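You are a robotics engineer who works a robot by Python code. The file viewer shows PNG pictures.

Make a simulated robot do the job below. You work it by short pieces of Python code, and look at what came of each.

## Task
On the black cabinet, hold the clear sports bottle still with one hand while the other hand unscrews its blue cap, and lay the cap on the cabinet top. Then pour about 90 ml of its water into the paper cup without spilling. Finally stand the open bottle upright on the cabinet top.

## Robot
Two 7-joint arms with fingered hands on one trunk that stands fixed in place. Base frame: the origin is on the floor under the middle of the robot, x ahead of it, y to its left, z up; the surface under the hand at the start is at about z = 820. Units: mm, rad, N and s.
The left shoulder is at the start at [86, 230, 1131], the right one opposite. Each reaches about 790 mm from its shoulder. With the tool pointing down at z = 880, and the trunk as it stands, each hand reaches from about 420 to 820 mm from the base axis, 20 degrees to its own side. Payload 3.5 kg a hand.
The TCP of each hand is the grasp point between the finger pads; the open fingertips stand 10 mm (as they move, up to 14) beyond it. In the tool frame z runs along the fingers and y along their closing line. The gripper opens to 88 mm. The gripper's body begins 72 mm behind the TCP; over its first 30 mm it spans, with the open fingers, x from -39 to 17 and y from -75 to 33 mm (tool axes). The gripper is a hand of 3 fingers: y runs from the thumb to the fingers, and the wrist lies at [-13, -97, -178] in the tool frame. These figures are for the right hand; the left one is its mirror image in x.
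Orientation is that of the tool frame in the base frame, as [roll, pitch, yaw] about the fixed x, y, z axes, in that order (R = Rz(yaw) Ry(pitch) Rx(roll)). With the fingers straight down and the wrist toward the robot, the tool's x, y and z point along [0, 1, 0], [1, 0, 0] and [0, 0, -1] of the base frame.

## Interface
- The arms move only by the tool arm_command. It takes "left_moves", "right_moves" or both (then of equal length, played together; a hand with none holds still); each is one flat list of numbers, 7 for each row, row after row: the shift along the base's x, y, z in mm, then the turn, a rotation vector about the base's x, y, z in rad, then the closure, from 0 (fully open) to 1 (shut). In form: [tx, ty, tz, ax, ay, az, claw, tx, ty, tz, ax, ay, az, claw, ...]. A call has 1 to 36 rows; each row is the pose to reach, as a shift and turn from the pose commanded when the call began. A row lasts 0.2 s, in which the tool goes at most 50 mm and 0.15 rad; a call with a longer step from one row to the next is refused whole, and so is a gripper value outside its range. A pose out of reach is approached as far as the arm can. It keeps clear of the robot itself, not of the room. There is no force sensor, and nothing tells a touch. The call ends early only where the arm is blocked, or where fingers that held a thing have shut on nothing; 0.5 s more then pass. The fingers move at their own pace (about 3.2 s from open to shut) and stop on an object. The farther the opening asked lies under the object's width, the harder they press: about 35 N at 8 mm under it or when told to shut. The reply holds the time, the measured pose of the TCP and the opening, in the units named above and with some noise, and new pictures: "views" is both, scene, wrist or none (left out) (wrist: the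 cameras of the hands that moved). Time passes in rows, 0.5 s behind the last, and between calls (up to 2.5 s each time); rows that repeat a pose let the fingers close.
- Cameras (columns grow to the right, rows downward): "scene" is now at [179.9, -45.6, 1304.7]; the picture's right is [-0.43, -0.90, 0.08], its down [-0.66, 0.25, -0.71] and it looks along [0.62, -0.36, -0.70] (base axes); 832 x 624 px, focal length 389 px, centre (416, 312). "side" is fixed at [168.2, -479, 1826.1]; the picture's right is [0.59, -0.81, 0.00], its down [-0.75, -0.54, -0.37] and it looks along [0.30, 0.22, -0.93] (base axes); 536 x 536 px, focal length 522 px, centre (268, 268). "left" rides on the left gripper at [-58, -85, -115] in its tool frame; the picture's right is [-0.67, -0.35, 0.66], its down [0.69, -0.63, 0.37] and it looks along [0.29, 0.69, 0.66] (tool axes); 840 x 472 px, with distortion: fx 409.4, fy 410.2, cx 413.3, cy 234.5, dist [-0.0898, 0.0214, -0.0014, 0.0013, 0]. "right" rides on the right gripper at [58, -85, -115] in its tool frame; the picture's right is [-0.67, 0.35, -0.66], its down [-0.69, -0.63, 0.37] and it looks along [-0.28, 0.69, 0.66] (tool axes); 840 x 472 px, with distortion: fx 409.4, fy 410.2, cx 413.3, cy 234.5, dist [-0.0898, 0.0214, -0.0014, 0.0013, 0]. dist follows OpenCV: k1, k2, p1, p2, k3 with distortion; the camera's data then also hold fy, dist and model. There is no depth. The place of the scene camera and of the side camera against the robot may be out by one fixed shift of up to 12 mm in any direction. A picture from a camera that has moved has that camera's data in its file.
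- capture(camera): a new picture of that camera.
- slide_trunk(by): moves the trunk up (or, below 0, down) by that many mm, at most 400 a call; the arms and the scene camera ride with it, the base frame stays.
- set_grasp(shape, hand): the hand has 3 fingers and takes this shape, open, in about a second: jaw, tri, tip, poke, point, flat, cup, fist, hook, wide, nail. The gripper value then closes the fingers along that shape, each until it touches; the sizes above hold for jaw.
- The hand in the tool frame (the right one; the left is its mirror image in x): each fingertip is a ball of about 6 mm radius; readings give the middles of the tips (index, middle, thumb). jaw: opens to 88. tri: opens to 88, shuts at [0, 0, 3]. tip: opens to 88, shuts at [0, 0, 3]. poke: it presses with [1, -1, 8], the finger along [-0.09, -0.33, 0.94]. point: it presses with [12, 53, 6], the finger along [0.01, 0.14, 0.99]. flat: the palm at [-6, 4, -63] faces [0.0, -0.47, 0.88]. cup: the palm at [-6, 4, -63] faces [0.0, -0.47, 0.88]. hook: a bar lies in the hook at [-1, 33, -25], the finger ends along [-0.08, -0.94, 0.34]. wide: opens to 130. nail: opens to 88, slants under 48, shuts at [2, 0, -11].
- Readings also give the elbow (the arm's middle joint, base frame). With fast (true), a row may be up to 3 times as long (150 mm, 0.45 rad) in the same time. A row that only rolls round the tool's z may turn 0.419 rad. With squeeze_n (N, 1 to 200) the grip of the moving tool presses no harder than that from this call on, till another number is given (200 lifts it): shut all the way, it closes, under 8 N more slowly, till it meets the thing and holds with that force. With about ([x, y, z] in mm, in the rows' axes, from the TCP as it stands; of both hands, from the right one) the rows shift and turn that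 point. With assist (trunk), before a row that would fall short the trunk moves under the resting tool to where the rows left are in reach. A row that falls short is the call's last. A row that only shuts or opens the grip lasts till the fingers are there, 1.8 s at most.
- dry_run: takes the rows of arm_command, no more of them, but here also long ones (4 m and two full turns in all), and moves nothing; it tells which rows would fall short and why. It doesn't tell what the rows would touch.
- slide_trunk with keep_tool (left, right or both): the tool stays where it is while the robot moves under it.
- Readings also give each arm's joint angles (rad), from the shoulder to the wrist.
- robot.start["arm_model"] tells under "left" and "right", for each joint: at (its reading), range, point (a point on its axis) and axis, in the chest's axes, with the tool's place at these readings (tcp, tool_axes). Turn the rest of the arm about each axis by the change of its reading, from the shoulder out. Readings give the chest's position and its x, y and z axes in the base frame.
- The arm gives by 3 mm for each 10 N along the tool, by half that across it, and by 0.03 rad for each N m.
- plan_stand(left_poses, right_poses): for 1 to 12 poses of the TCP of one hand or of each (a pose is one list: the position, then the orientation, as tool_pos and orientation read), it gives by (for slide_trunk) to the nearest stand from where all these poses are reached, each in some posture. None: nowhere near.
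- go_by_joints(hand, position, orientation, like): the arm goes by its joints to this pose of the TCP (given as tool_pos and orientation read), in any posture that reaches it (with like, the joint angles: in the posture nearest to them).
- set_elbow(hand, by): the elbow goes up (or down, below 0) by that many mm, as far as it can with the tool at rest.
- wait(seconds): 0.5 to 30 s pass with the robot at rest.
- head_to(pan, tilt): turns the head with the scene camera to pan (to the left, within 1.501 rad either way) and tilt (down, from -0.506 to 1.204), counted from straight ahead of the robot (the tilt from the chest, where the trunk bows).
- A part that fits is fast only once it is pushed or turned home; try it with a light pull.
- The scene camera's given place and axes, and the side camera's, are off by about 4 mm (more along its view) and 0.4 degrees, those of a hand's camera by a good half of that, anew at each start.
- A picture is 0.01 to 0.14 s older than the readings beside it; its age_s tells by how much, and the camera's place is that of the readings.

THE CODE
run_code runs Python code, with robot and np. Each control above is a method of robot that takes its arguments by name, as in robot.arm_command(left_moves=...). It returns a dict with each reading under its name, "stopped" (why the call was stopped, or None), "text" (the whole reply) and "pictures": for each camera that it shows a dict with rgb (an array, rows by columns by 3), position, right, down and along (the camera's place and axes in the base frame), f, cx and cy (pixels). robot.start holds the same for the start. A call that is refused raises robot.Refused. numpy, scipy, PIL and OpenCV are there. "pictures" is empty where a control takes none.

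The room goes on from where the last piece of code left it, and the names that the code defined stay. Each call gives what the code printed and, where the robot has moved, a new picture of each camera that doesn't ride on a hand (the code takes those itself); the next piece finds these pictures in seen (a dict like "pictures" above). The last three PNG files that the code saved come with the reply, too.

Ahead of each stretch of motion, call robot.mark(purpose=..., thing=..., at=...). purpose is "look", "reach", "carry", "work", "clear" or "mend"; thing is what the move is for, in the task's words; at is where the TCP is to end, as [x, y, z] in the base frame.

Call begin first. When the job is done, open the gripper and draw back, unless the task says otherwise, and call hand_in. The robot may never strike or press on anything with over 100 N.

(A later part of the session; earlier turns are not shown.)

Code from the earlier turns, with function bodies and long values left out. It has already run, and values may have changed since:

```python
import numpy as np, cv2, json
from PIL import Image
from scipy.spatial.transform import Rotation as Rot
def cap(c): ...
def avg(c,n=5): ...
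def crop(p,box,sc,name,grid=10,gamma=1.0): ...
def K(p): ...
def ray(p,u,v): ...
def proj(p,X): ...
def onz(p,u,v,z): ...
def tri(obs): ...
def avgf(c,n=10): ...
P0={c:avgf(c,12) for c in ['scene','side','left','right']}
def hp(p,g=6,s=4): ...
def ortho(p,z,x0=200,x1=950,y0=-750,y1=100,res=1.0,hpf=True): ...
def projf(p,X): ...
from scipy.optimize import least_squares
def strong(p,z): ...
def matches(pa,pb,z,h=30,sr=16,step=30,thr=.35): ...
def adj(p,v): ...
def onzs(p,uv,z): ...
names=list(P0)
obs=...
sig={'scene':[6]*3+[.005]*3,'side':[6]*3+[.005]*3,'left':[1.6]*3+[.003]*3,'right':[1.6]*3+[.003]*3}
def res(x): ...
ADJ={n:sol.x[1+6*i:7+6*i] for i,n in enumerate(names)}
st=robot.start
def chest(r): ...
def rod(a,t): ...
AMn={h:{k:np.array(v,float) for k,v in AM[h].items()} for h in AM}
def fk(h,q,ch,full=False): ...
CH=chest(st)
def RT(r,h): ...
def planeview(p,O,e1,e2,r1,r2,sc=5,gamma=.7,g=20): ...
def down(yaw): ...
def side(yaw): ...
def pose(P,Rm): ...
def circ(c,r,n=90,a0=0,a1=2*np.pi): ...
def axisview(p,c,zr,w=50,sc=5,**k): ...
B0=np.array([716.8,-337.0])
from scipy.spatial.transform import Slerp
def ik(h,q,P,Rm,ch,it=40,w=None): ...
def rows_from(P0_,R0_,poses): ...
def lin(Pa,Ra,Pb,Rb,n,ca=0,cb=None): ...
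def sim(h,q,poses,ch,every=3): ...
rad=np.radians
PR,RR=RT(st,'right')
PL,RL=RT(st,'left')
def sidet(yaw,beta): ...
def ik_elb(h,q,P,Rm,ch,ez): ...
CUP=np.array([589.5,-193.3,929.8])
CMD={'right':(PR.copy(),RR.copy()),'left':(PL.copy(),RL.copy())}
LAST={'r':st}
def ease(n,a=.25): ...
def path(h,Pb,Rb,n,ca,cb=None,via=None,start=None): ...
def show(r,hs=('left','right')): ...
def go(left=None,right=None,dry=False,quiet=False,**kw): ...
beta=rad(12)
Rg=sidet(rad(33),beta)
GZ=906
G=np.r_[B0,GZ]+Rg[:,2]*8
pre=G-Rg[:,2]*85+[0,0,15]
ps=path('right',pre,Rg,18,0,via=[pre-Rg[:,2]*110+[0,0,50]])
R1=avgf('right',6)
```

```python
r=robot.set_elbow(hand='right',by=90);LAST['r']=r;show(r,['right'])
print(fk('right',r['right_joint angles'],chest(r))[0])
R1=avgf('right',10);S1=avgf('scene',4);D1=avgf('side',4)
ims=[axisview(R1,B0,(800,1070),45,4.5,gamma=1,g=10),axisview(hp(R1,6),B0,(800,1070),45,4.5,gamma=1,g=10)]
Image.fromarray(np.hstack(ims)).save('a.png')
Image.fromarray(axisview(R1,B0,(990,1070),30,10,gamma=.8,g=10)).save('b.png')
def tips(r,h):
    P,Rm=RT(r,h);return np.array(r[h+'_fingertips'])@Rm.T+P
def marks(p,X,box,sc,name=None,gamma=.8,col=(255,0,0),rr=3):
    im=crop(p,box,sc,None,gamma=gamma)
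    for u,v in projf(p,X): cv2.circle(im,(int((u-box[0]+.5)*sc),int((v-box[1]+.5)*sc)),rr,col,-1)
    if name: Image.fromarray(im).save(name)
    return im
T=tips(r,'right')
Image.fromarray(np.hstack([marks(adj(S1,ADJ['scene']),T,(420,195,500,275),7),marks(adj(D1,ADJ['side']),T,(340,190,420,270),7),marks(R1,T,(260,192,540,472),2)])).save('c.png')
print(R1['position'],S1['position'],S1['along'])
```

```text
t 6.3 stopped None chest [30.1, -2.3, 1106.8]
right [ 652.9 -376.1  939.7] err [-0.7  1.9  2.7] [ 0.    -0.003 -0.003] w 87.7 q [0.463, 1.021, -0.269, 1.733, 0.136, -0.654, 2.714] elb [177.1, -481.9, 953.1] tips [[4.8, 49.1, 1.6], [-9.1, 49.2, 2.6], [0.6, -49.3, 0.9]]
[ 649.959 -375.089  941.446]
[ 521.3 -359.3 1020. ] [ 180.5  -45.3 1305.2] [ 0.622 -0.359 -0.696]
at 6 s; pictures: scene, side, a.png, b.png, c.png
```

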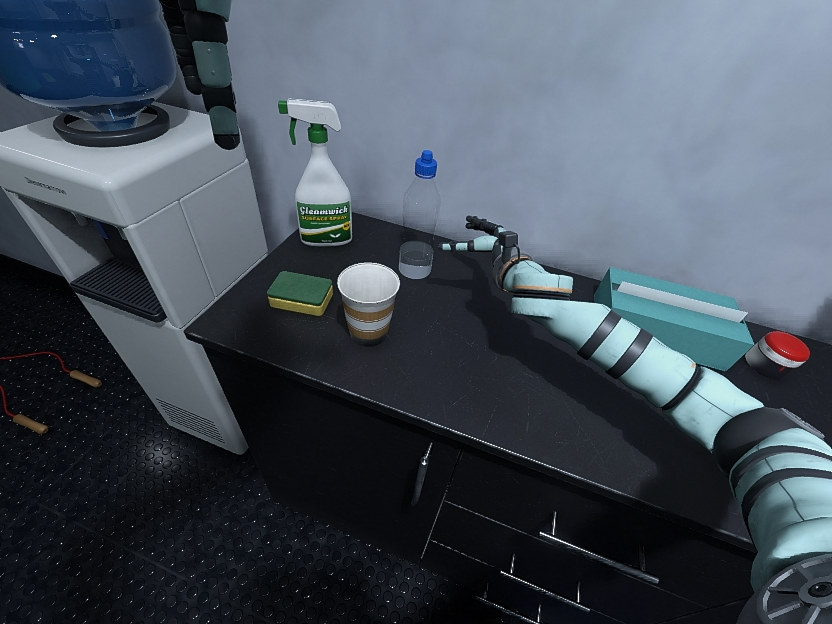

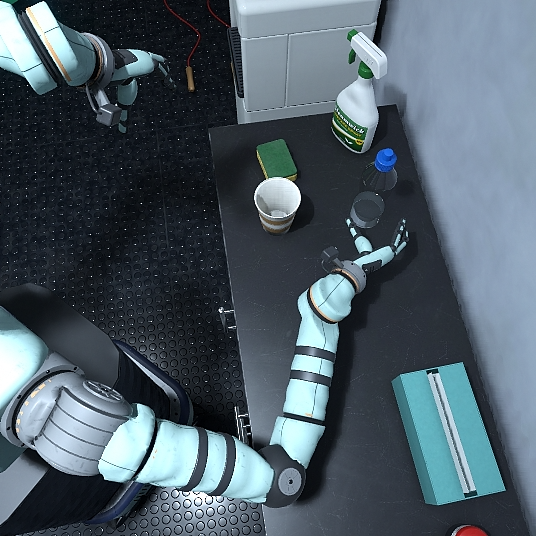

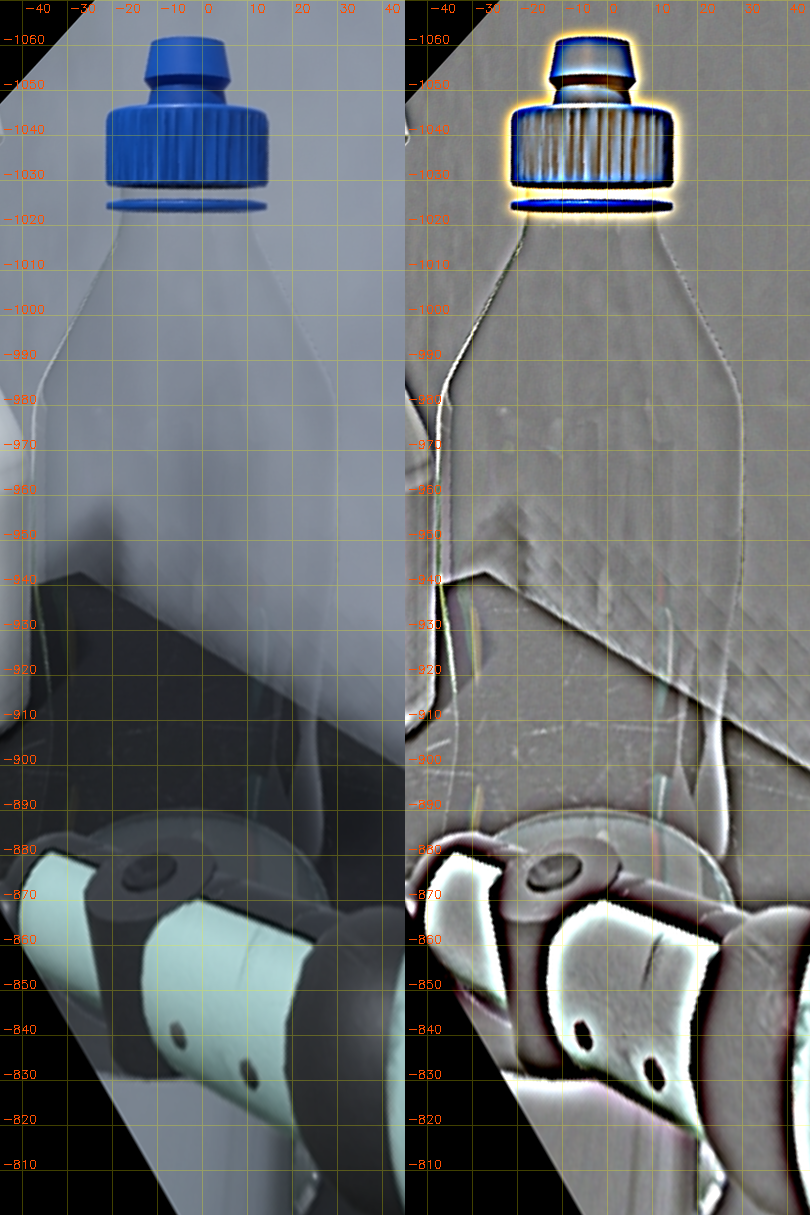

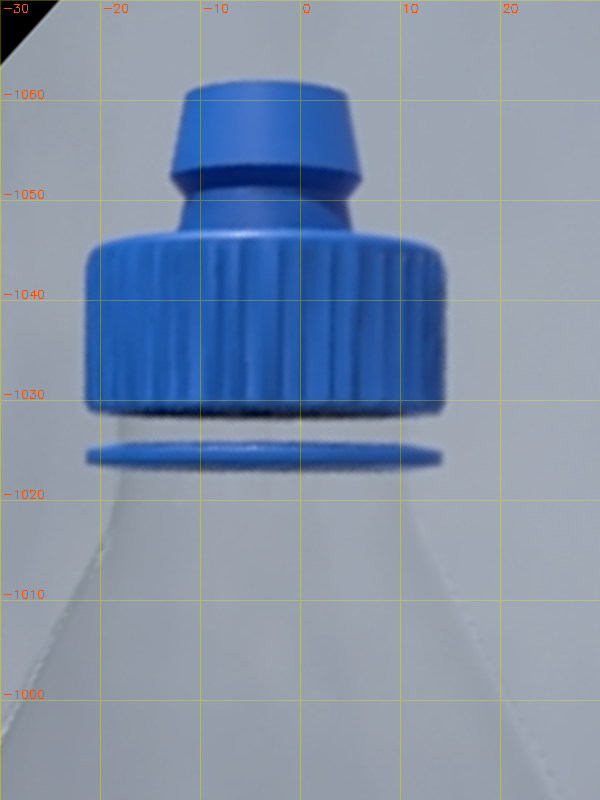

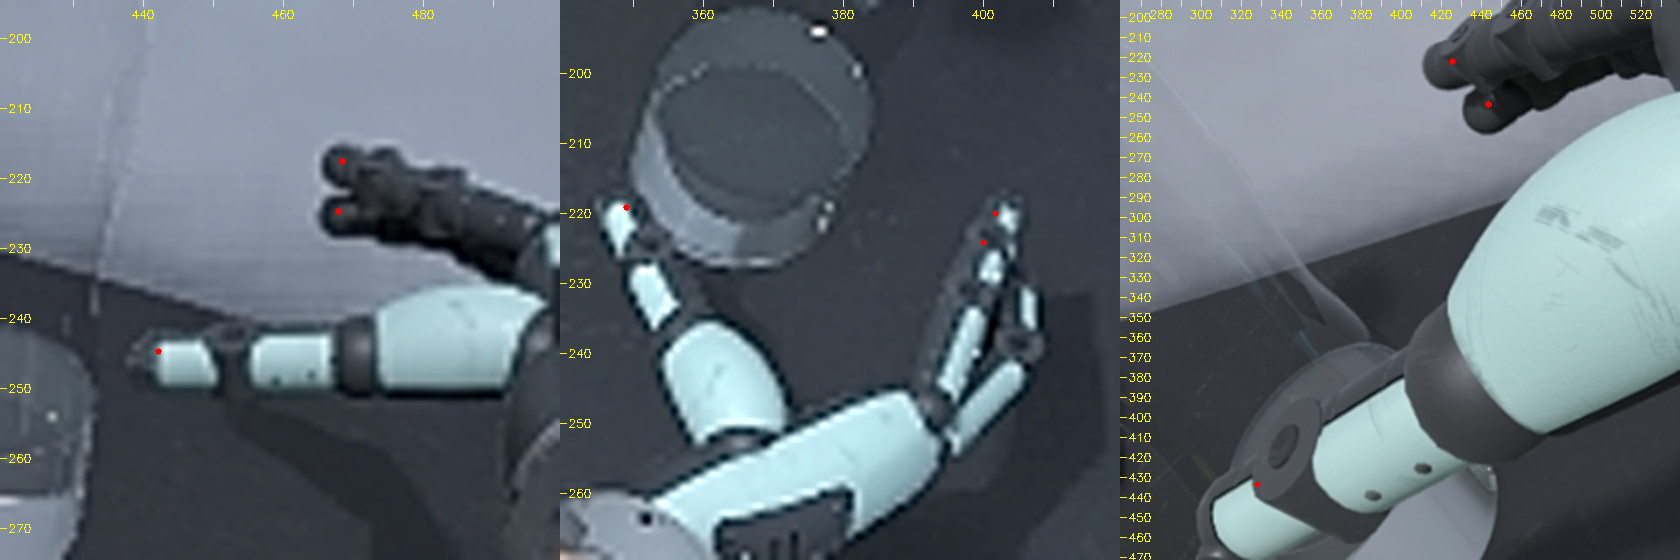

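```python
a=crop(P0['right'],(400,195,480,275),6,None,gamma=.5);b=crop(R1,(280,392,360,472),6,None,gamma=.5);b2=crop(P0['right'],(280,392,360,472),6,None,gamma=.5)
c=crop(P0['left'],(350,190,430,270),6,None,gamma=.5);d=crop(P0['left'],(450,385,530,465),6,None,gamma=.5);e=crop(R1,(400,195,480,275),6,None,gamma=.5)
Image.fromarray(np.vstack([np.hstack([e,b,b2]),np.hstack([c,d,a])])).save('a.png')
crop(R1,(40,90,200,240),6,'b.png')
```

```text
at 6 s; pictures: a.png, b.png
```

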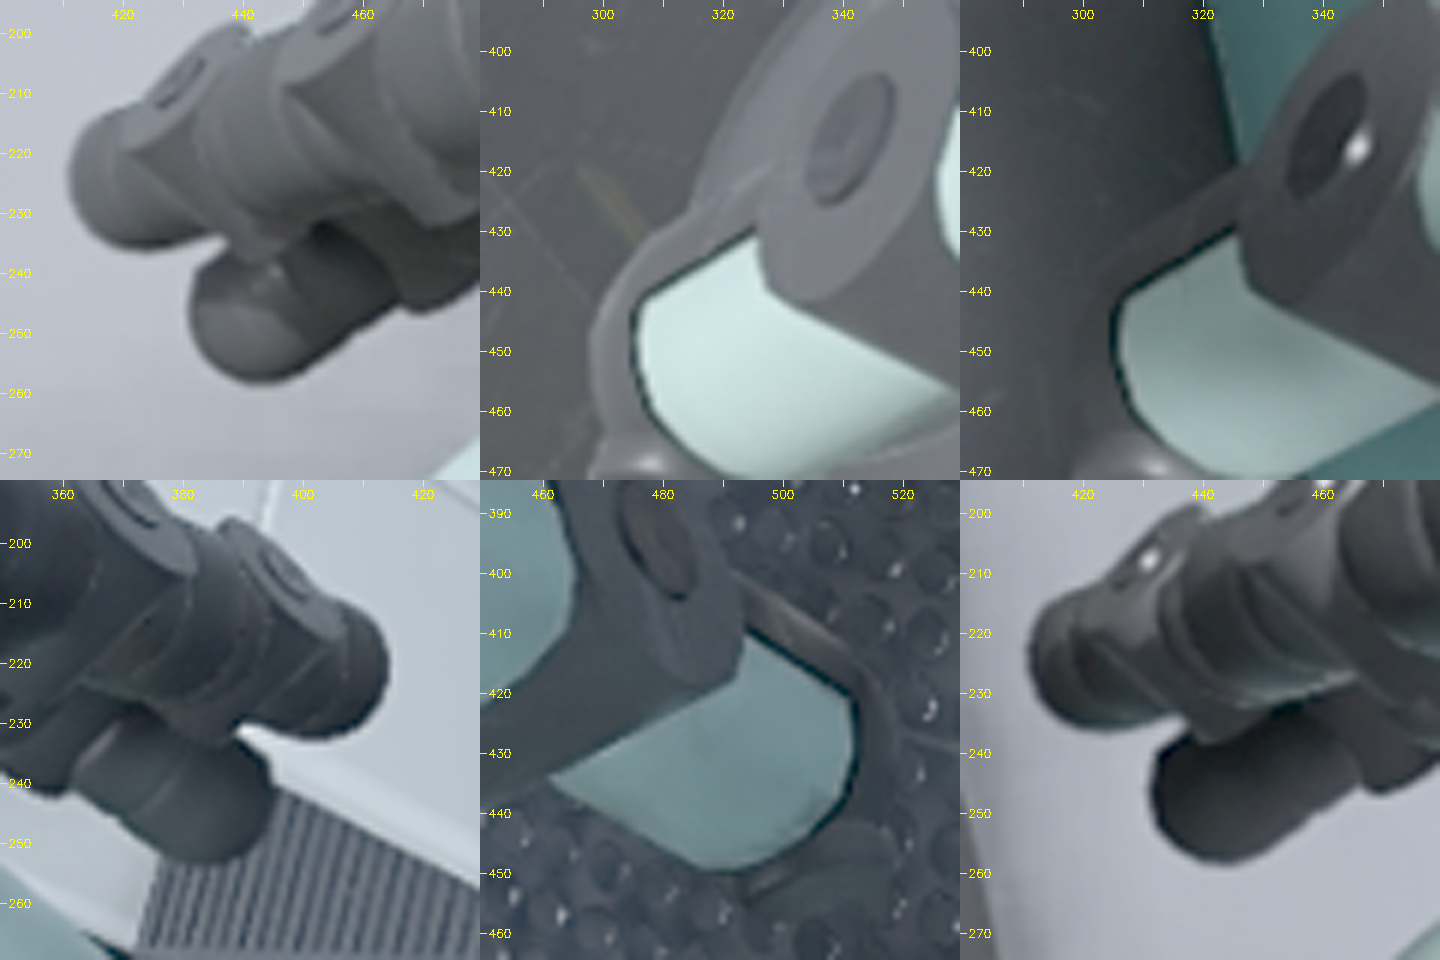

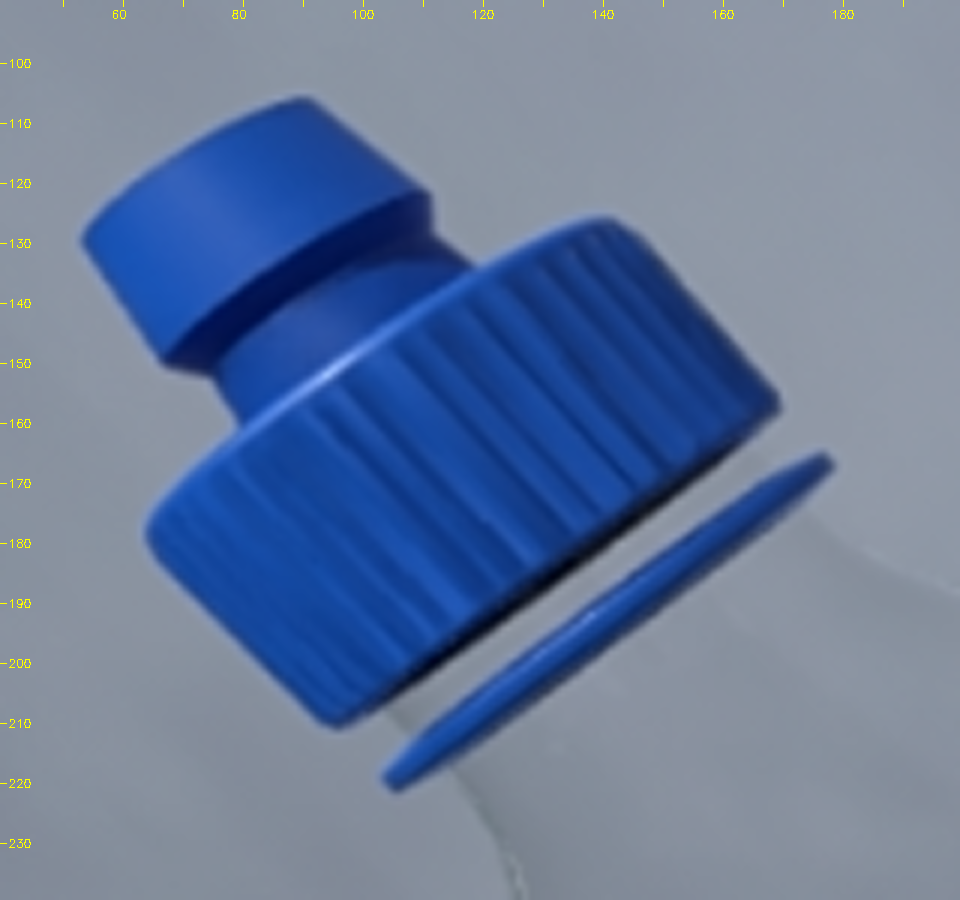

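```python
def adjc(p,v): # correction in the camera's own frame
    A=np.c_[p['right'],p['down'],p['along']];u,_,vt=np.linalg.svd(A);A=u@vt
    q=dict(p);q['position']=p['position']+A@v[:3];B=A@Rot.from_rotvec(v[3:]).as_matrix()
    q['right'],q['down'],q['along']=B.T;return q
r1=r
TR1=tips(r1,'right');TL0=tips(st,'left');TR0=tips(st,'right')
def res2(x,pr=False):
    V={n:x[1+6*i:7+6*i] for i,n in enumerate(names)};bx,by,ztop,zring,zw=x[25:30]
    C={n:adjc(P0[n],V[n]) for n in names}
    rr=[((onzs(C[a],ua,x[0])-onzs(C[b],ub,x[0]))[:,:2]/.6).ravel() for a,b,ua,ub in obs]
    rr+=[V[n]/sig[n] for n in names]
    r1_,s1,d1=adjc(R1,V['right']),adjc(S1,V['scene']),adjc(D1,V['side'])
    e=[((projf(r1_,TR1)-[(423.2,224),(443.2,246),(318,448)])/[[1.5],[1.5],[4]]).ravel(),
       ((projf(C['left'],TL0)-[(402,220.5),(383,241.5),(497,431)])/[[1.5],[1.5],[4]]).ravel(),
       ((projf(s1,TR1)-[(468.2,218),(467.8,225.3),(441.5,245.3)])/.8).ravel(),
       ((projf(d1,TR1[[0,2]])-[(402.3,220),(348.3,219.3)])/.8).ravel(),
       ((projf(r1_,[(bx,by,ztop),(bx,by,zring)])-[(73.5,118.5),(142,192.3)])/1.5).ravel(),
       ((projf(C['scene'],[(bx,by,ztop),(bx,by,zw)])-[(426.4,151.3),(416.3,249.6)])/[[.4,.4],[.5,3]]).ravel(),
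       ((projf(C['side'],[(bx,by,ztop)])-[(388,151.3)])/.4).ravel(),
       ((projf(C['left'],[(bx,by,zw)])-[(694,69)])/1.).ravel(),[(x[0]-820)/4]]
    if pr:
        for v in e: print(np.round(v,1))
    return np.concatenate(rr+e)
sig['left']=sig['right']=[2.5]*3+[.004]*3
sol=least_squares(res2,np.r_[820,np.zeros(24),717,-337,1056,1020,866],loss='soft_l1',f_scale=2,x_scale=np.r_[1,np.tile([1,1,1,.002,.002,.002],4),np.ones(5)])
res2(sol.x,True);sd=np.sqrt(np.diag(np.linalg.inv(sol.jac.T@sol.jac)))
print(sol.x[0],sd[0],sol.x[25:],sd[25:]);print(sol.x[1:25].reshape(4,6)*[1,1,1,1e3,1e3,1e3])
V={n:sol.x[1+6*i:7+6*i] for i,n in enumerate(names)}
def pic(c,n=6): return adjc(avgf(c,n),V[c])
C0={n:adjc(P0[n],V[n]) for n in names};S,D,L,R=C0['scene'],C0['side'],C0['left'],C0['right'];R1c=adjc(R1,V['right'])
ZT=sol.x[0];B0=sol.x[25:27]
print('cup rim',tri([(S,368,282),(D,277,197),(L,670,186)]))
ims=[axisview(hp(p,6),B0,(790,1070),40,4.5,gamma=1,g=10) for p in (R1c,S,R,L)]
Image.fromarray(np.hstack(ims)).save('a.png')
Image.fromarray(axisview(R1c,B0,(960,1070),40,10,gamma=.8,g=10)).save('b.png')
```

```text
[-0.3  0.  -1.1 -0.1  0.9 -1.2]
[-1.2 -0.2  0.6  0.6 -0.   0.5]
[-0.   0.  -0.1 -0.3  0.5 -0.2]
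[-0.5 -0.   1.2 -0.2]
[-0.1  0.7 -0.   0. ]
[ 1.  -1.  -0.4  0.1]
[-0.   0.9]
[-1.4  0.2]
[0.1]
820.3159544045981 1.1217455229992694 [ 715.995 -336.364 1057.204 1022.311  867.534] [1.113 0.433 0.673 0.787 2.066]
[[-3.735  1.703 -1.361 -6.446  1.782 -7.374]
 [-5.567  0.206  6.084  0.519  3.532 -1.054]
 [-0.127  1.003 -5.332 -0.522  2.02  -0.582]
 [ 0.52  -1.685  3.757 -4.596  4.438 -2.508]]
cup rim (array([ 588.5, -193.4,  931.2]), [1.2, 1.2, 1.8])
at 6 s; pictures: a.png, b.png
```

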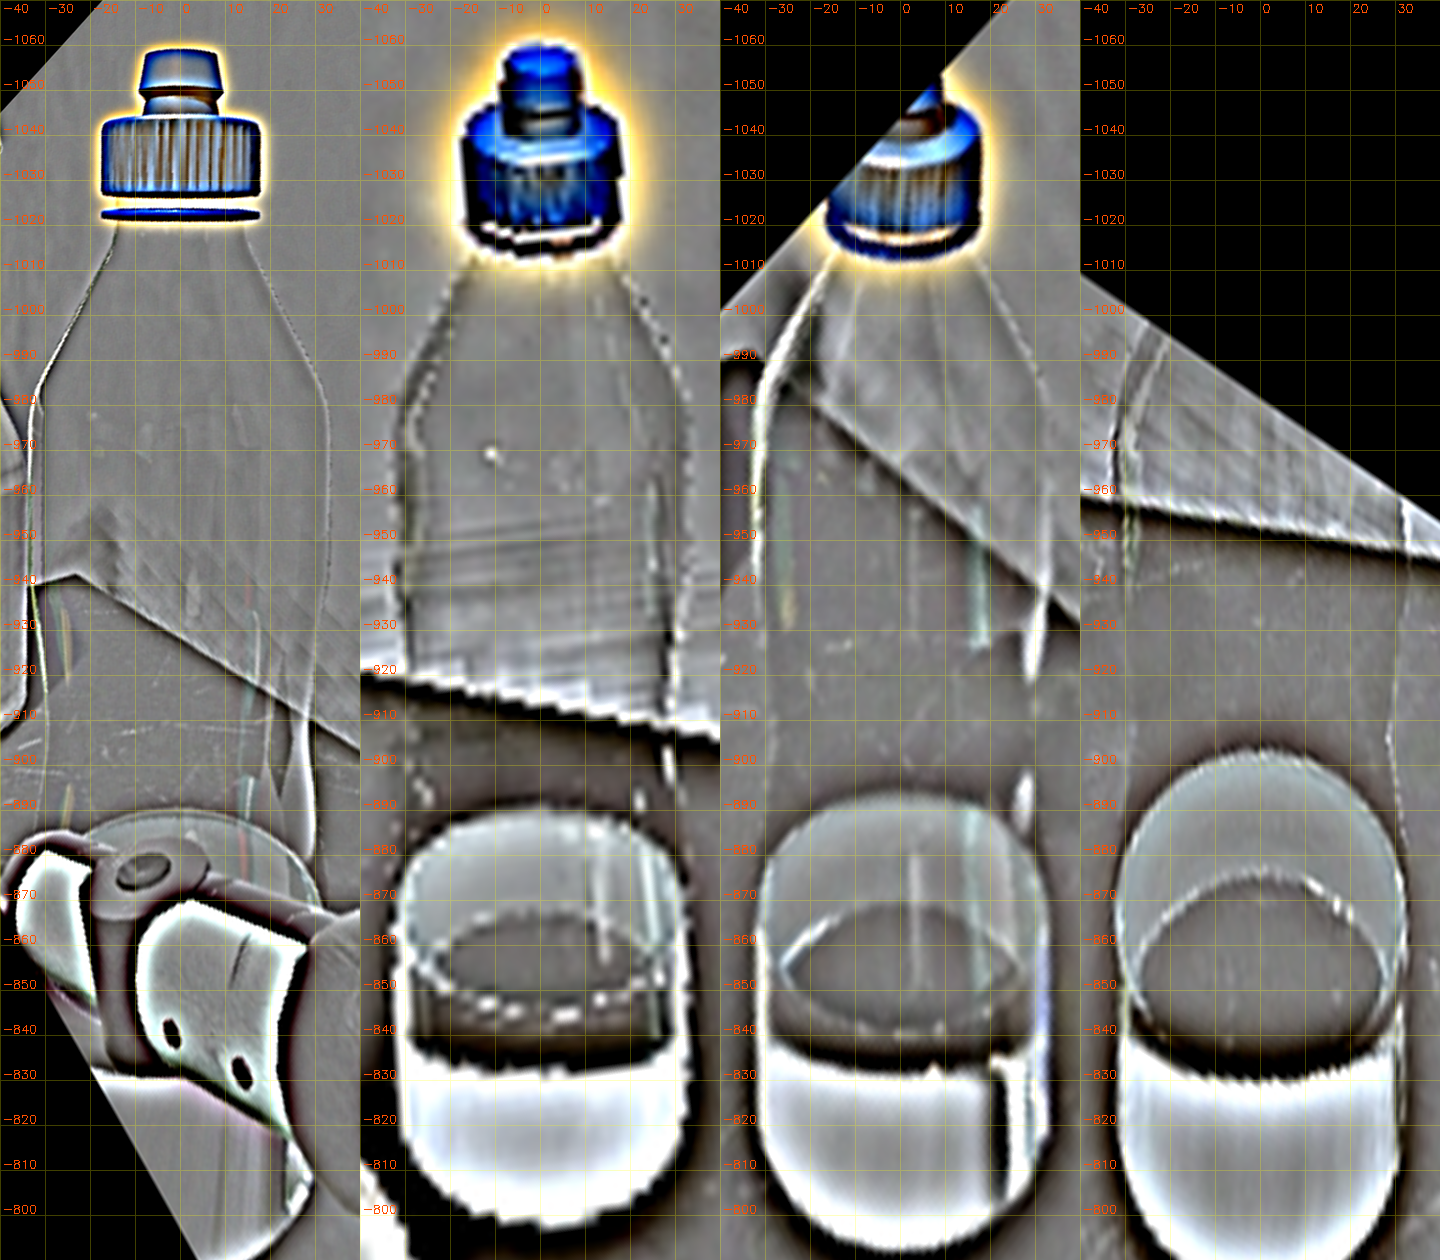

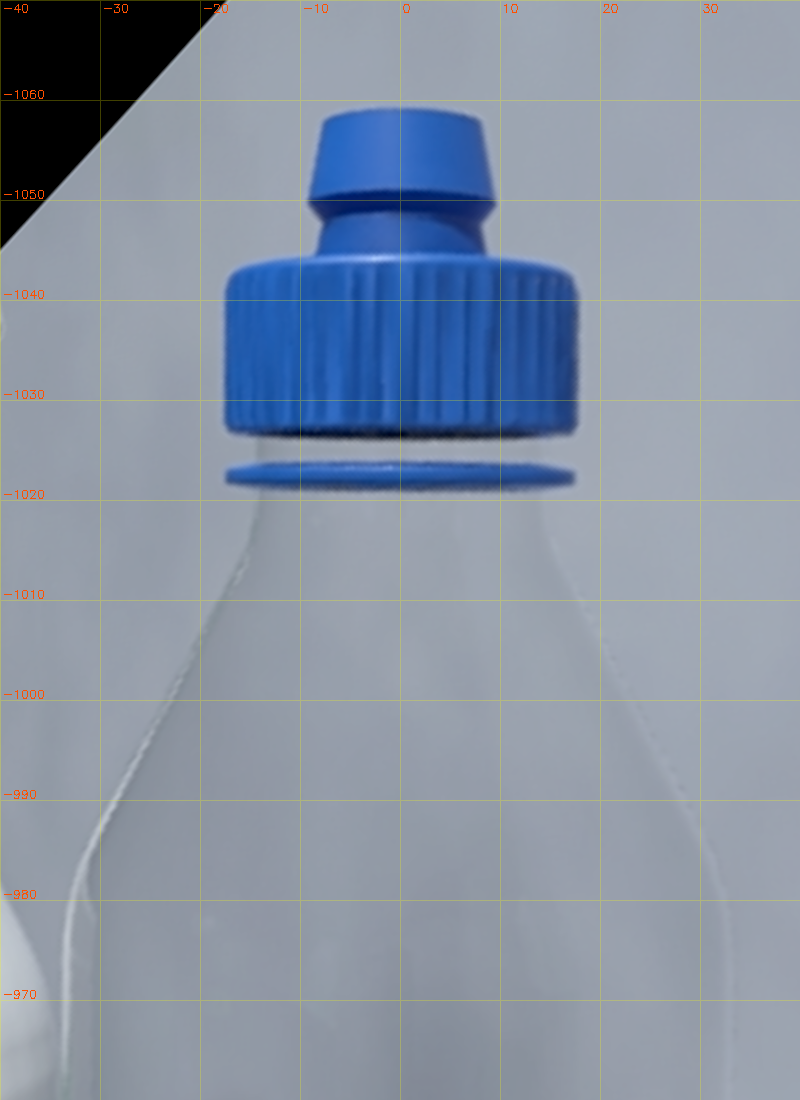

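```python
CMD['right']=RT(r1,'right')
G=np.r_[B0,909]+Rg[:,2]*8
ps=path('right',G,Rg,8,0,0,via=[G-Rg[:,2]*55])
go(right=ps,dry=True)
r=go(right=ps+[(G,Rg,.15),(G,Rg,.3)])
R2=pic('right');D2=pic('side');S2=pic('scene')
Image.fromarray(R2['rgb']).save('a.png')
Image.fromarray(np.hstack([crop(S2,(380,140,500,290),5,None),crop(D2,(310,130,430,280),5,None)])).save('b.png')
```

```text
every row is in reach
right fingertips at the last pose, as now bent (base frame): [[752.0, -372.0, 911.0], [751.0, -374.0, 897.0], [696.0, -290.0, 906.0]]
t 9.9 stopped None chest [32.7, -1.0, 1106.8]
right [ 723.1 -332.   907.3] err [ 0.5  0.1 -0. ] [ 0.001 -0.    -0.001] w 58.9 q [0.672, 0.737, -0.291, 1.422, 0.042, -0.572, 2.515] elb [240.8, -411.8, 915.8] tips [[5.2, 35.9, 3.1], [-9.4, 36.3, 3.3], [0.0, -36.9, 2.3]]
["right joints allow a turn about the tool's z of: [1.571, -1.571]"]
at 10 s; pictures: scene, side, a.png, b.png
```

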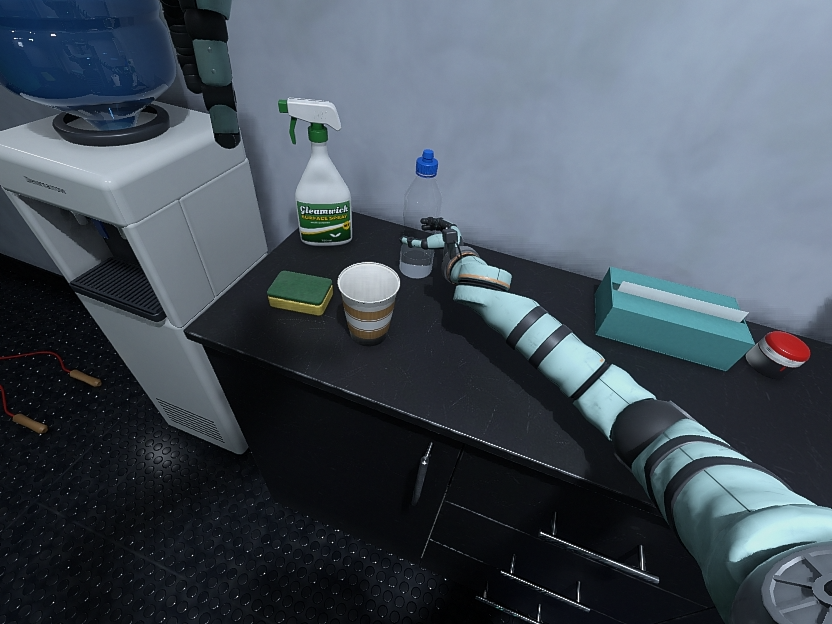

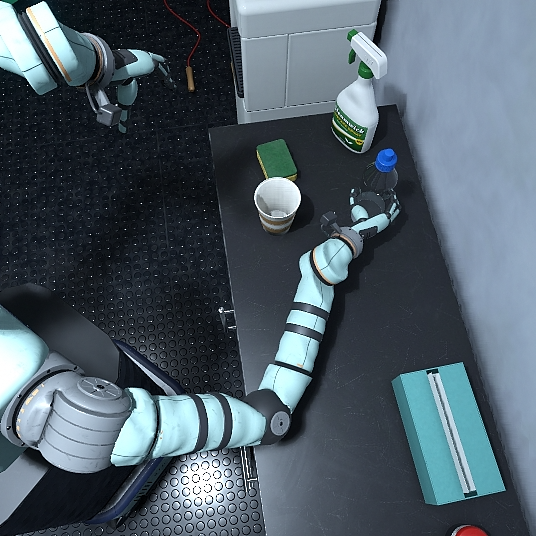

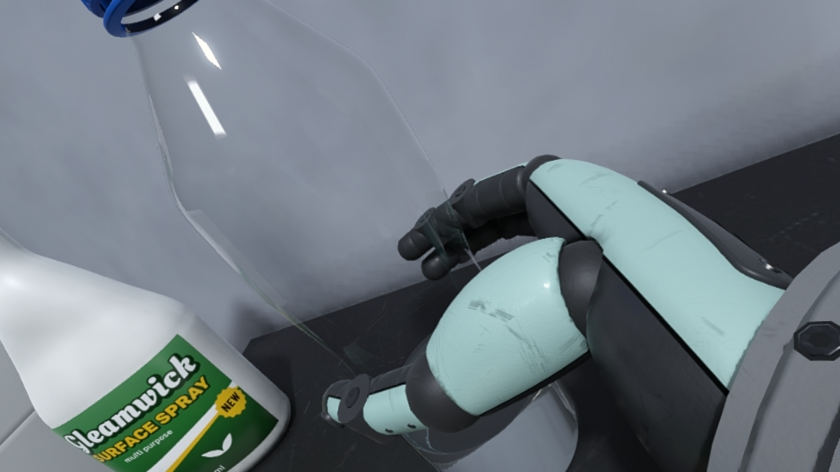

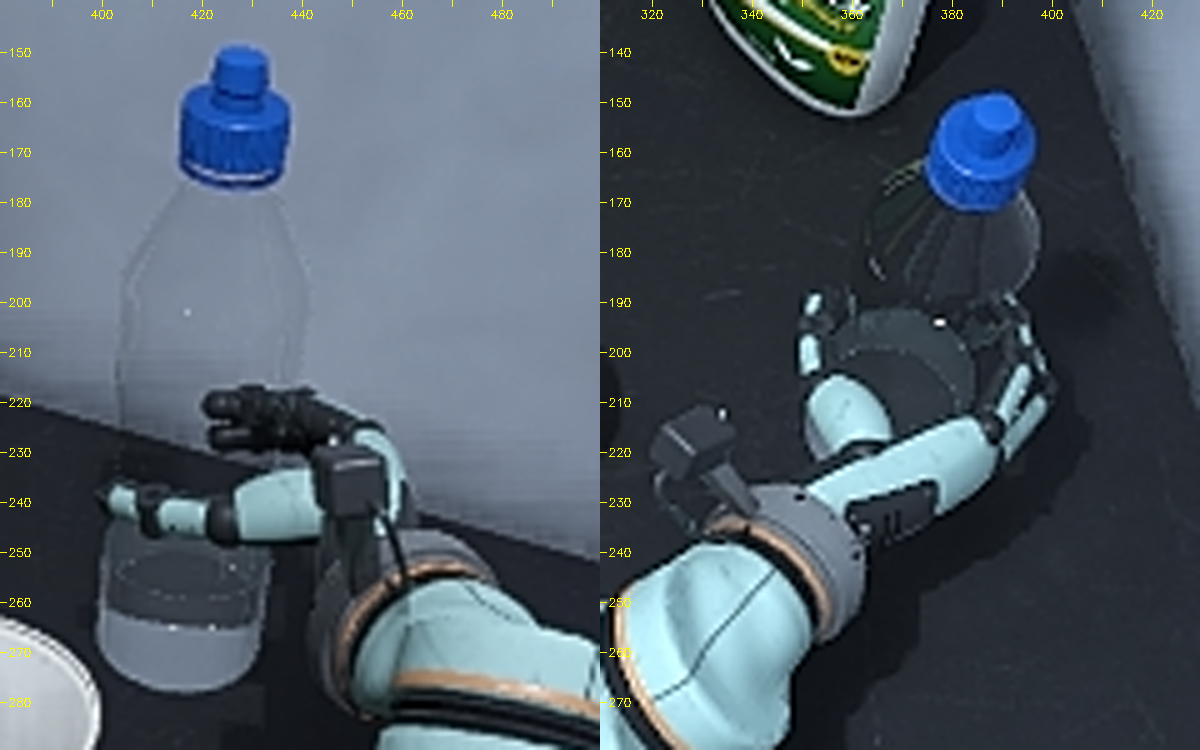

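```python
r=go(right=[(G,Rg,1)])
sim('right',r1['right_joint angles'],ps,chest(r),8)
R2=pic('right');D2=pic('side');S2=pic('scene')
Image.fromarray(R2['rgb']).save('a.png')
ims=[axisview(hp(p,4),B0,(790,1070),40,4.5,gamma=1,g=10) for p in (R2,S2,D2)]
Image.fromarray(np.hstack(ims)).save('b.png')
for u,v in [(185,331),(430,421),(832,568)]: X=onz(S,u,v,ZT);print(X,X[0]-X[1])
for u,v in [(209,128),(233,300)]: X=onz(D,u,v,ZT);print(X,X[0]-X[1])
Image.fromarray(planeview(S,[0,0,ZT],[1,0,0],[0,1,0],(360,780),(-340,60),sc=2.5,g=20)).save('c.png')
show(r,['left'])
for H in [(465,-245),(475,-232)]:
    Pc=np.r_[H,1037]
    for a0,a1 in[(-50,-130),(-50,30)]:
        ys=np.linspace(a0,a1,17)
        ps=[(Pc+[0,0,60],down(rad(-50)),.3)]+[(Pc,down(rad(y)),.3) for y in ys]
        print(H,a1);go(left=ps,dry=True)
```

```text
t 11.2 stopped None chest [32.6, -0.8, 1106.8]
right [ 723.  -331.7  907.2] err [ 0.4  0.4 -0.1] [ 0.001 -0.    -0.001] w 41.0 q [0.672, 0.735, -0.291, 1.422, 0.042, -0.572, 2.515] elb [240.8, -411.8, 915.8] tips [[5.8, 27.3, 3.1], [-9.0, 30.7, 3.0], [0.8, -29.2, 2.4]]
["right joints allow a turn about the tool's z of: [1.571, -1.571]"]
7 [ 723. -332.  907.] [ 0.7   0.81 -0.39  1.42 -0.   -0.57  2.67] 0.0 elb [ 245. -424.  928.] wr [ 522. -347.  932.]
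[692.952  74.783 820.316] 618.169488801013
[ 403.911 -215.693  820.316] 619.604287577019
[  56.275 -566.222  820.316] 622.4975669064014
[698.433  75.338 820.316] 623.0957761298123
[ 397.546 -223.75   820.316] 621.2962265618604
t 11.2 stopped None chest [32.6, -0.8, 1106.8]
left [ 465.3  -45.9 1216.8] err [0.  0.  0.3] [0.002 0.    0.   ] w 87.6 q [2.428, 0.668, -1.318, 1.515, 2.306, -2.014, 2.054] elb [312.0, 243.1, 1331.0] tips [[-5.3, 49.5, 1.1], [8.7, 49.6, 3.4], [0.2, -51.0, 1.1]]
(465, -245) -130
left hand would fall short: row 14, 15, 16, 17, 18 (row 14: the arm would meet the robot's body; short by 0.0 mm and 0.07 rad; no clear posture reaches the last pose from here; it does with the tool turned by [-0.332, -0.401, 0.0] rad about the base axes; with assist the robot looks for a place from which the rows are in reach)
left fingertips at the last pose, as now bent (base frame): [[429.0, -279.0, 1037.0], [439.0, -288.0, 1036.0], [496.0, -206.0, 1037.0]]
(465, -245) 30
left hand would fall short: row 9, 10, 11, 12, 13, 14, 15, 16, 17, 18 (row 9: the arm would meet the robot's body; short by 0.0 mm and 0.122 rad; no clear posture reaches the last pose from here; it does with the tool turned by [-0.506, 0.14, 0.0] rad about the base axes; with assist the robot looks for a place from which the rows are in reach)
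left fingertips at the last pose, as now bent (base frame): [[509.0, -224.0, 1037.0], [503.0, -212.0, 1036.0], [421.0, -269.0, 1037.0]]
(475, -232) -130
left hand would fall short: row 15, 16, 17, 18 (row 15: the arm would meet the robot's body; short by 0.0 mm and 0.105 rad; no clear posture reaches the last pose from here; it does with the tool turned by [-0.332, -0.401, 0.0] rad about the base axes; with assist the robot looks for a place from which the rows are in reach)
left fingertips at the last pose, as now bent (base frame): [[439.0, -266.0, 1037.0], [449.0, -275.0, 1036.0], [506.0, -193.0, 1037.0]]
(475, -232) 30
left hand would fall short: row 10, 11, 12, 13, 14, 15, 16, 17, 18 (row 10: the arm would meet the robot's body; short by 0.0 mm and 0.07 rad; no clear posture reaches the last pose from here; it does with the tool turned by [-0.506, 0.14, 0.0] rad about the base axes; with assist the robot looks for a place from which the rows are in reach)
left fingertips at the last pose, as now bent (base frame): [[519.0, -211.0, 1037.0], [513.0, -199.0, 1036.0], [431.0, -256.0, 1037.0]]
at 11 s; pictures: scene, side, a.png, b.png, c.png
```

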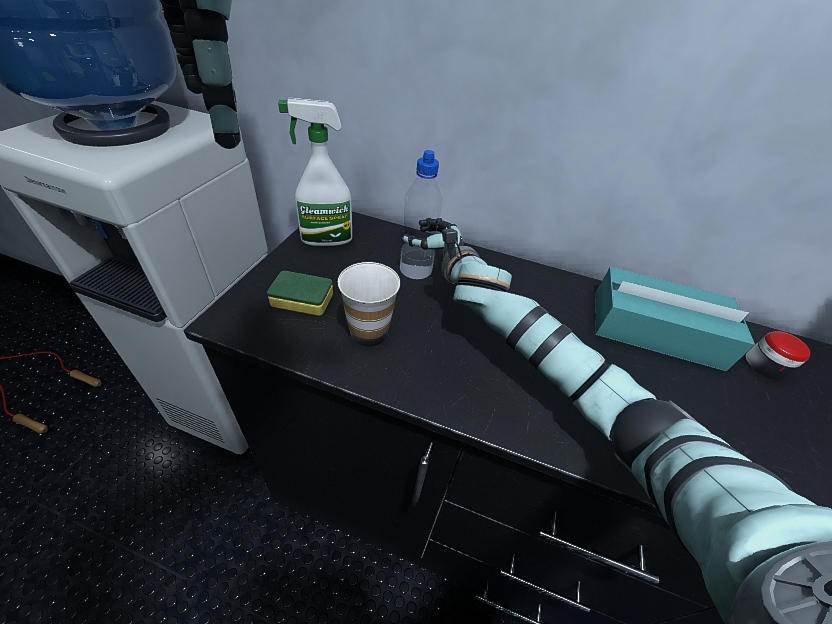

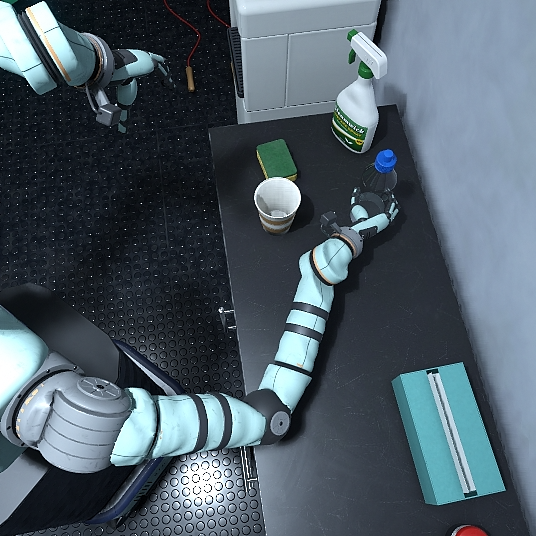

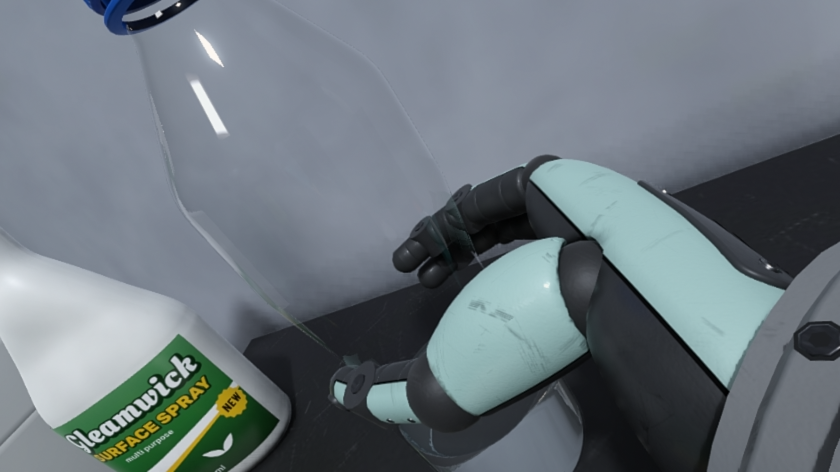

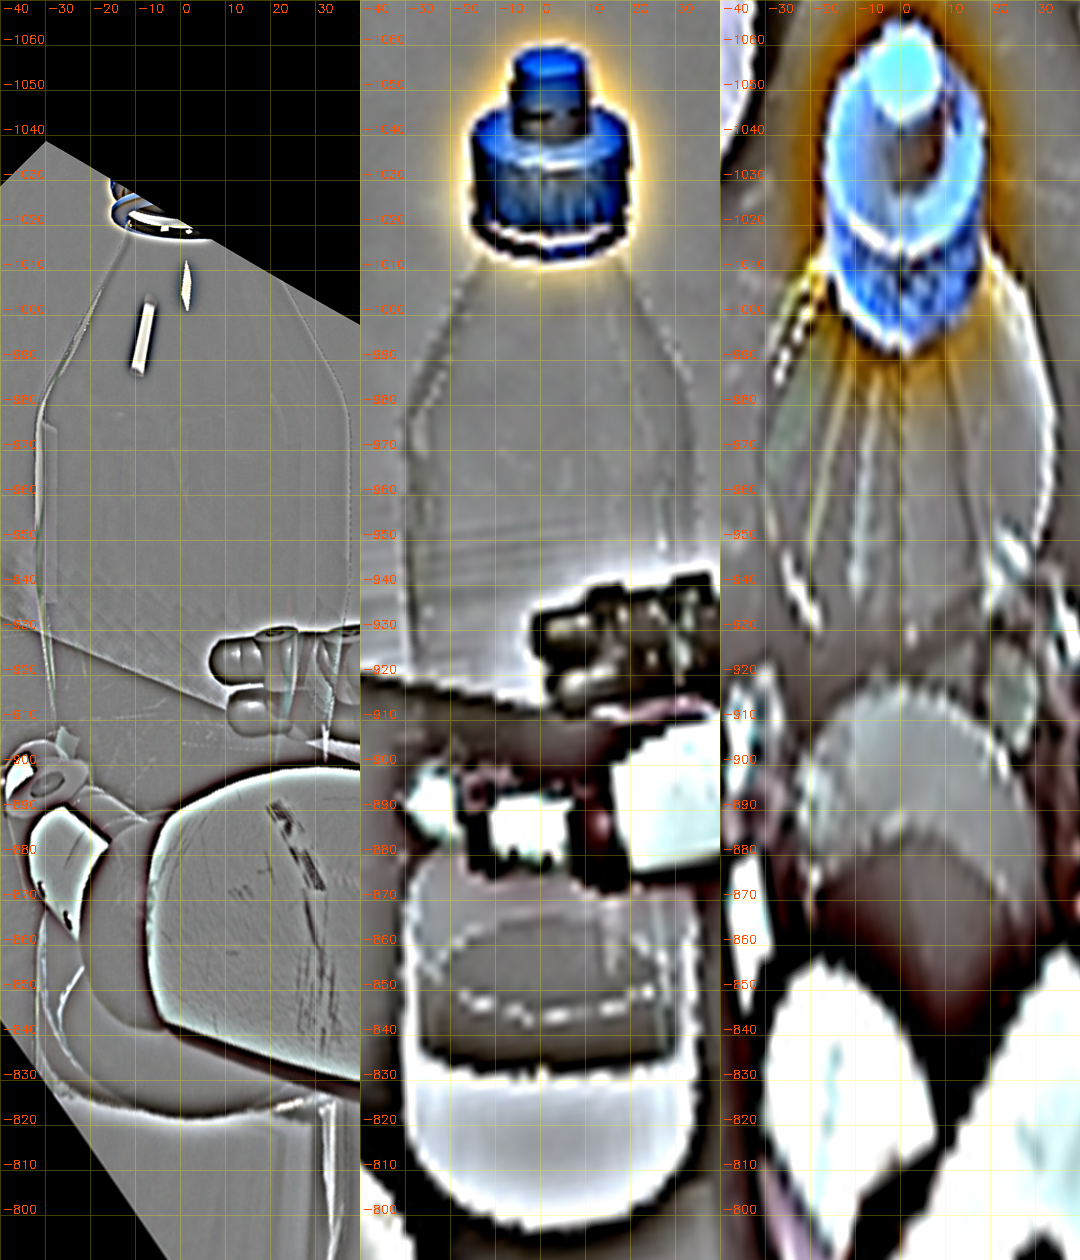

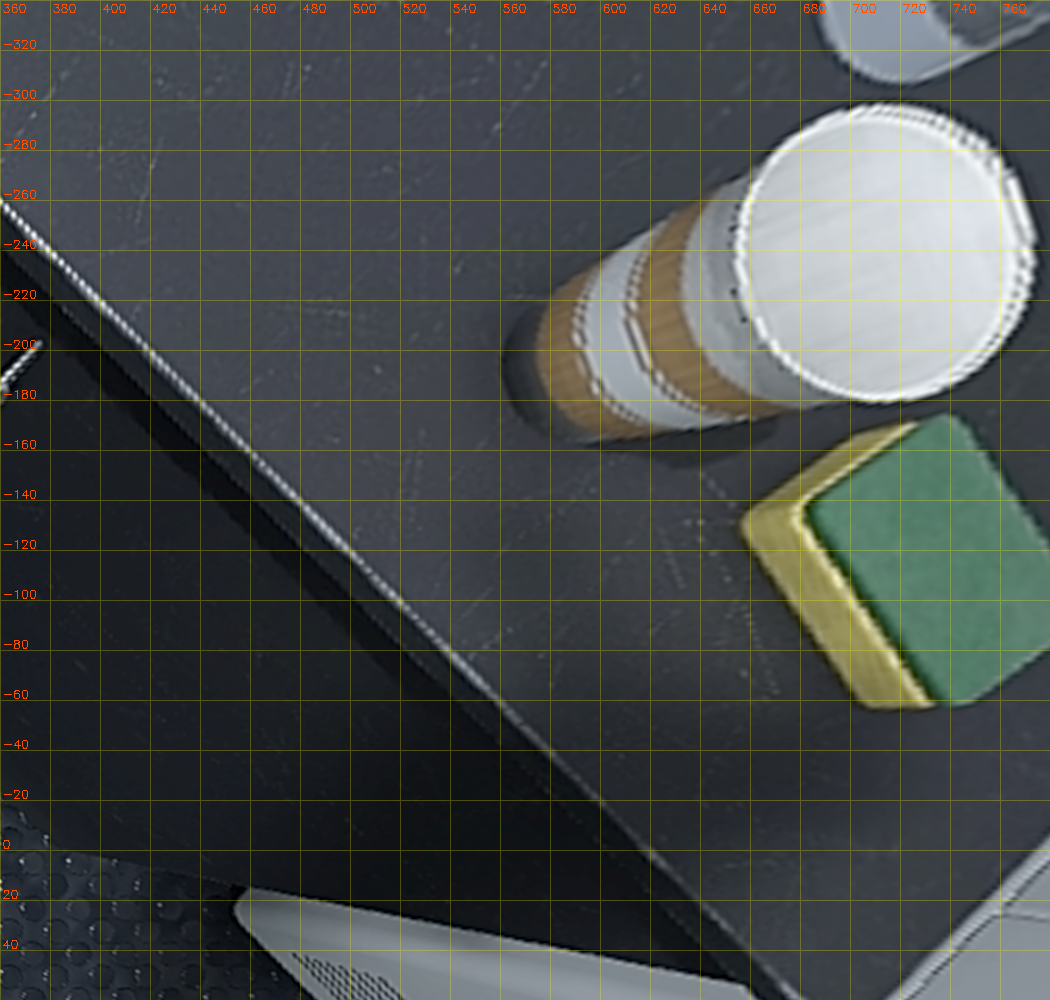

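```python
import re
def firstbad(h,ps):
    t=robot.dry_run(**{h+'_moves':rows_from(*CMD[h],ps)})['text'];m=re.search(r'short: row (\d+)',t)
    return (int(m.group(1)),t.split('(')[1][:60]) if m else (None,'')
def rng(H,tilt=0,z=1038):
    out=[]
    for a1 in(-140,40):
        ys=np.linspace(-50,a1,19);Pc=np.r_[H,z];T_=rod(np.array([0,1.,0]),rad(tilt))
        ps=[(Pc+[0,0,50],down(rad(-50))@T_,.3)]+[(Pc,down(rad(y))@T_,.3) for y in ys]
        k,t=firstbad('left',ps);out.append(ys[k-3] if k else a1)
    return out
for H,tilt in [((470,-226),0),((462,-232),0),((474,-218),0),((470,-226),12),((470,-226),-12)]: print(H,tilt,rng(H,tilt))
Bt=Rg.T@(np.array([715.2,-338.8,907.2])-RT(r,'right')[0]);print(Bt)
for yaw in (40,50,60,70):
    Rh=sidet(rad(yaw),beta);Hh=np.array([470,-226,907.2])-Rh@Bt
    ps=path('right',Hh,Rh,18,1,via=[G+[0,0,50],(600,-350,940),Hh+[0,-30,50],Hh+[0,0,25]])
    print(yaw,firstbad('right',ps));sim('right',r['right_joint angles'],ps,chest(r),4)
```

```text
(470, -226) 0 [np.float64(-115.0), np.float64(-5.0)]
(462, -232) 0 [np.float64(-115.0), np.float64(-15.0)]
(474, -218) 0 [np.float64(-115.0), np.float64(0.0)]
(470, -226) 12 [np.float64(-135.0), np.float64(-30.0)]
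(470, -226) -12 [np.float64(-100.0), np.float64(10.0)]
[ -2.164   1.706 -10.181]
40 (None, '')
3 [ 701. -332.  932.] [ 0.62  0.82 -0.29  1.56  0.15 -0.64  2.52] 0.0 elb [ 227. -434.  923.] wr [ 501. -351.  956.]
7 [ 590. -304.  945.] [ 0.3   0.88 -0.16  2.06  0.18 -0.87  2.61] 0.0 elb [ 143. -463.  908.] wr [ 390. -329.  970.]
11 [ 498. -245.  936.] [ 0.08  0.77 -0.19  2.39  0.06 -1.03  2.64] 0.0 elb [  80. -445.  879.] wr [ 299. -278.  961.]
15 [ 477. -218.  912.] [ 0.03  0.7  -0.28  2.4  -0.09 -0.99  2.64] 0.0 elb [  60. -428.  864.] wr [ 279. -257.  937.]
17 [ 477. -218.  907.] [ 0.02  0.7  -0.29  2.39 -0.11 -0.96  2.64] 0.0 elb [  58. -427.  864.] wr [ 279. -257.  932.]
50 (None, '')
3 [ 701. -332.  932.] [ 0.63  0.85 -0.3   1.55  0.17 -0.61  2.51] 0.0 elb [ 227. -438.  928.] wr [ 501. -356.  956.]
7 [ 589. -304.  945.] [ 0.3   0.96 -0.18  2.03  0.22 -0.75  2.59] 0.0 elb [ 141. -476.  925.] wr [ 392. -344.  970.]
11 [ 496. -244.  936.] [ 0.06  0.89 -0.17  2.36  0.12 -0.84  2.61] 0.0 elb [  77. -470.  905.] wr [ 303. -301.  961.]
15 [ 475. -217.  912.] [ 0.01  0.85 -0.24  2.36  0.01 -0.75  2.57] 0.0 elb [  61. -461.  895.] wr [ 287. -288.  937.]
17 [ 475. -217.  907.] [ 0.01  0.85 -0.24  2.35 -0.01 -0.72  2.57] 0.0 elb [  60. -461.  895.] wr [ 288. -290.  932.]
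60 (None, '')
3 [ 701. -332.  932.] [ 0.63  0.87 -0.32  1.54  0.19 -0.57  2.5 ] 0.0 elb [ 227. -443.  933.] wr [ 502. -361.  956.]
7 [ 589. -303.  945.] [ 0.3   1.03 -0.2   2.    0.24 -0.62  2.56] 0.0 elb [ 140. -488.  942.] wr [ 395. -358.  970.]
11 [ 495. -244.  936.] [ 0.05  1.01 -0.15  2.31  0.16 -0.64  2.57] 0.0 elb [  78. -491.  933.] wr [ 310. -324.  961.]
15 [ 474. -217.  912.] [ 0.02  1.   -0.22  2.3   0.08 -0.49  2.5 ] 0.0 elb [  68. -488.  929.] wr [ 300. -318.  937.]
17 [ 474. -216.  907.] [ 0.02  1.   -0.23  2.28  0.07 -0.45  2.49] 0.0 elb [  69. -489.  930.] wr [ 301. -321.  932.]
70 (None, '')
3 [ 701. -332.  932.] [ 0.64  0.89 -0.34  1.53  0.21 -0.53  2.49] 0.0 elb [ 227. -447.  939.] wr [ 502. -366.  956.]
7 [ 588. -303.  945.] [ 0.31  1.1  -0.23  1.97  0.27 -0.49  2.53] 0.0 elb [ 141. -498.  960.] wr [ 399. -372.  970.]
11 [ 493. -243.  936.] [ 0.05  1.12 -0.16  2.25  0.19 -0.43  2.51] 0.0 elb [  82. -508.  962.] wr [ 320. -346.  961.]
15 [ 472. -216.  912.] [ 0.05  1.14 -0.26  2.21  0.13 -0.23  2.43] 0.0 elb [  84. -510.  966.] wr [ 317. -345.  937.]
17 [ 472. -216.  907.] [ 0.06  1.15 -0.28  2.19  0.12 -0.18  2.42] 0.0 elb [  86. -511.  968.] wr [ 320. -348.  932.]
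at 11 s; pictures: scene, side
```

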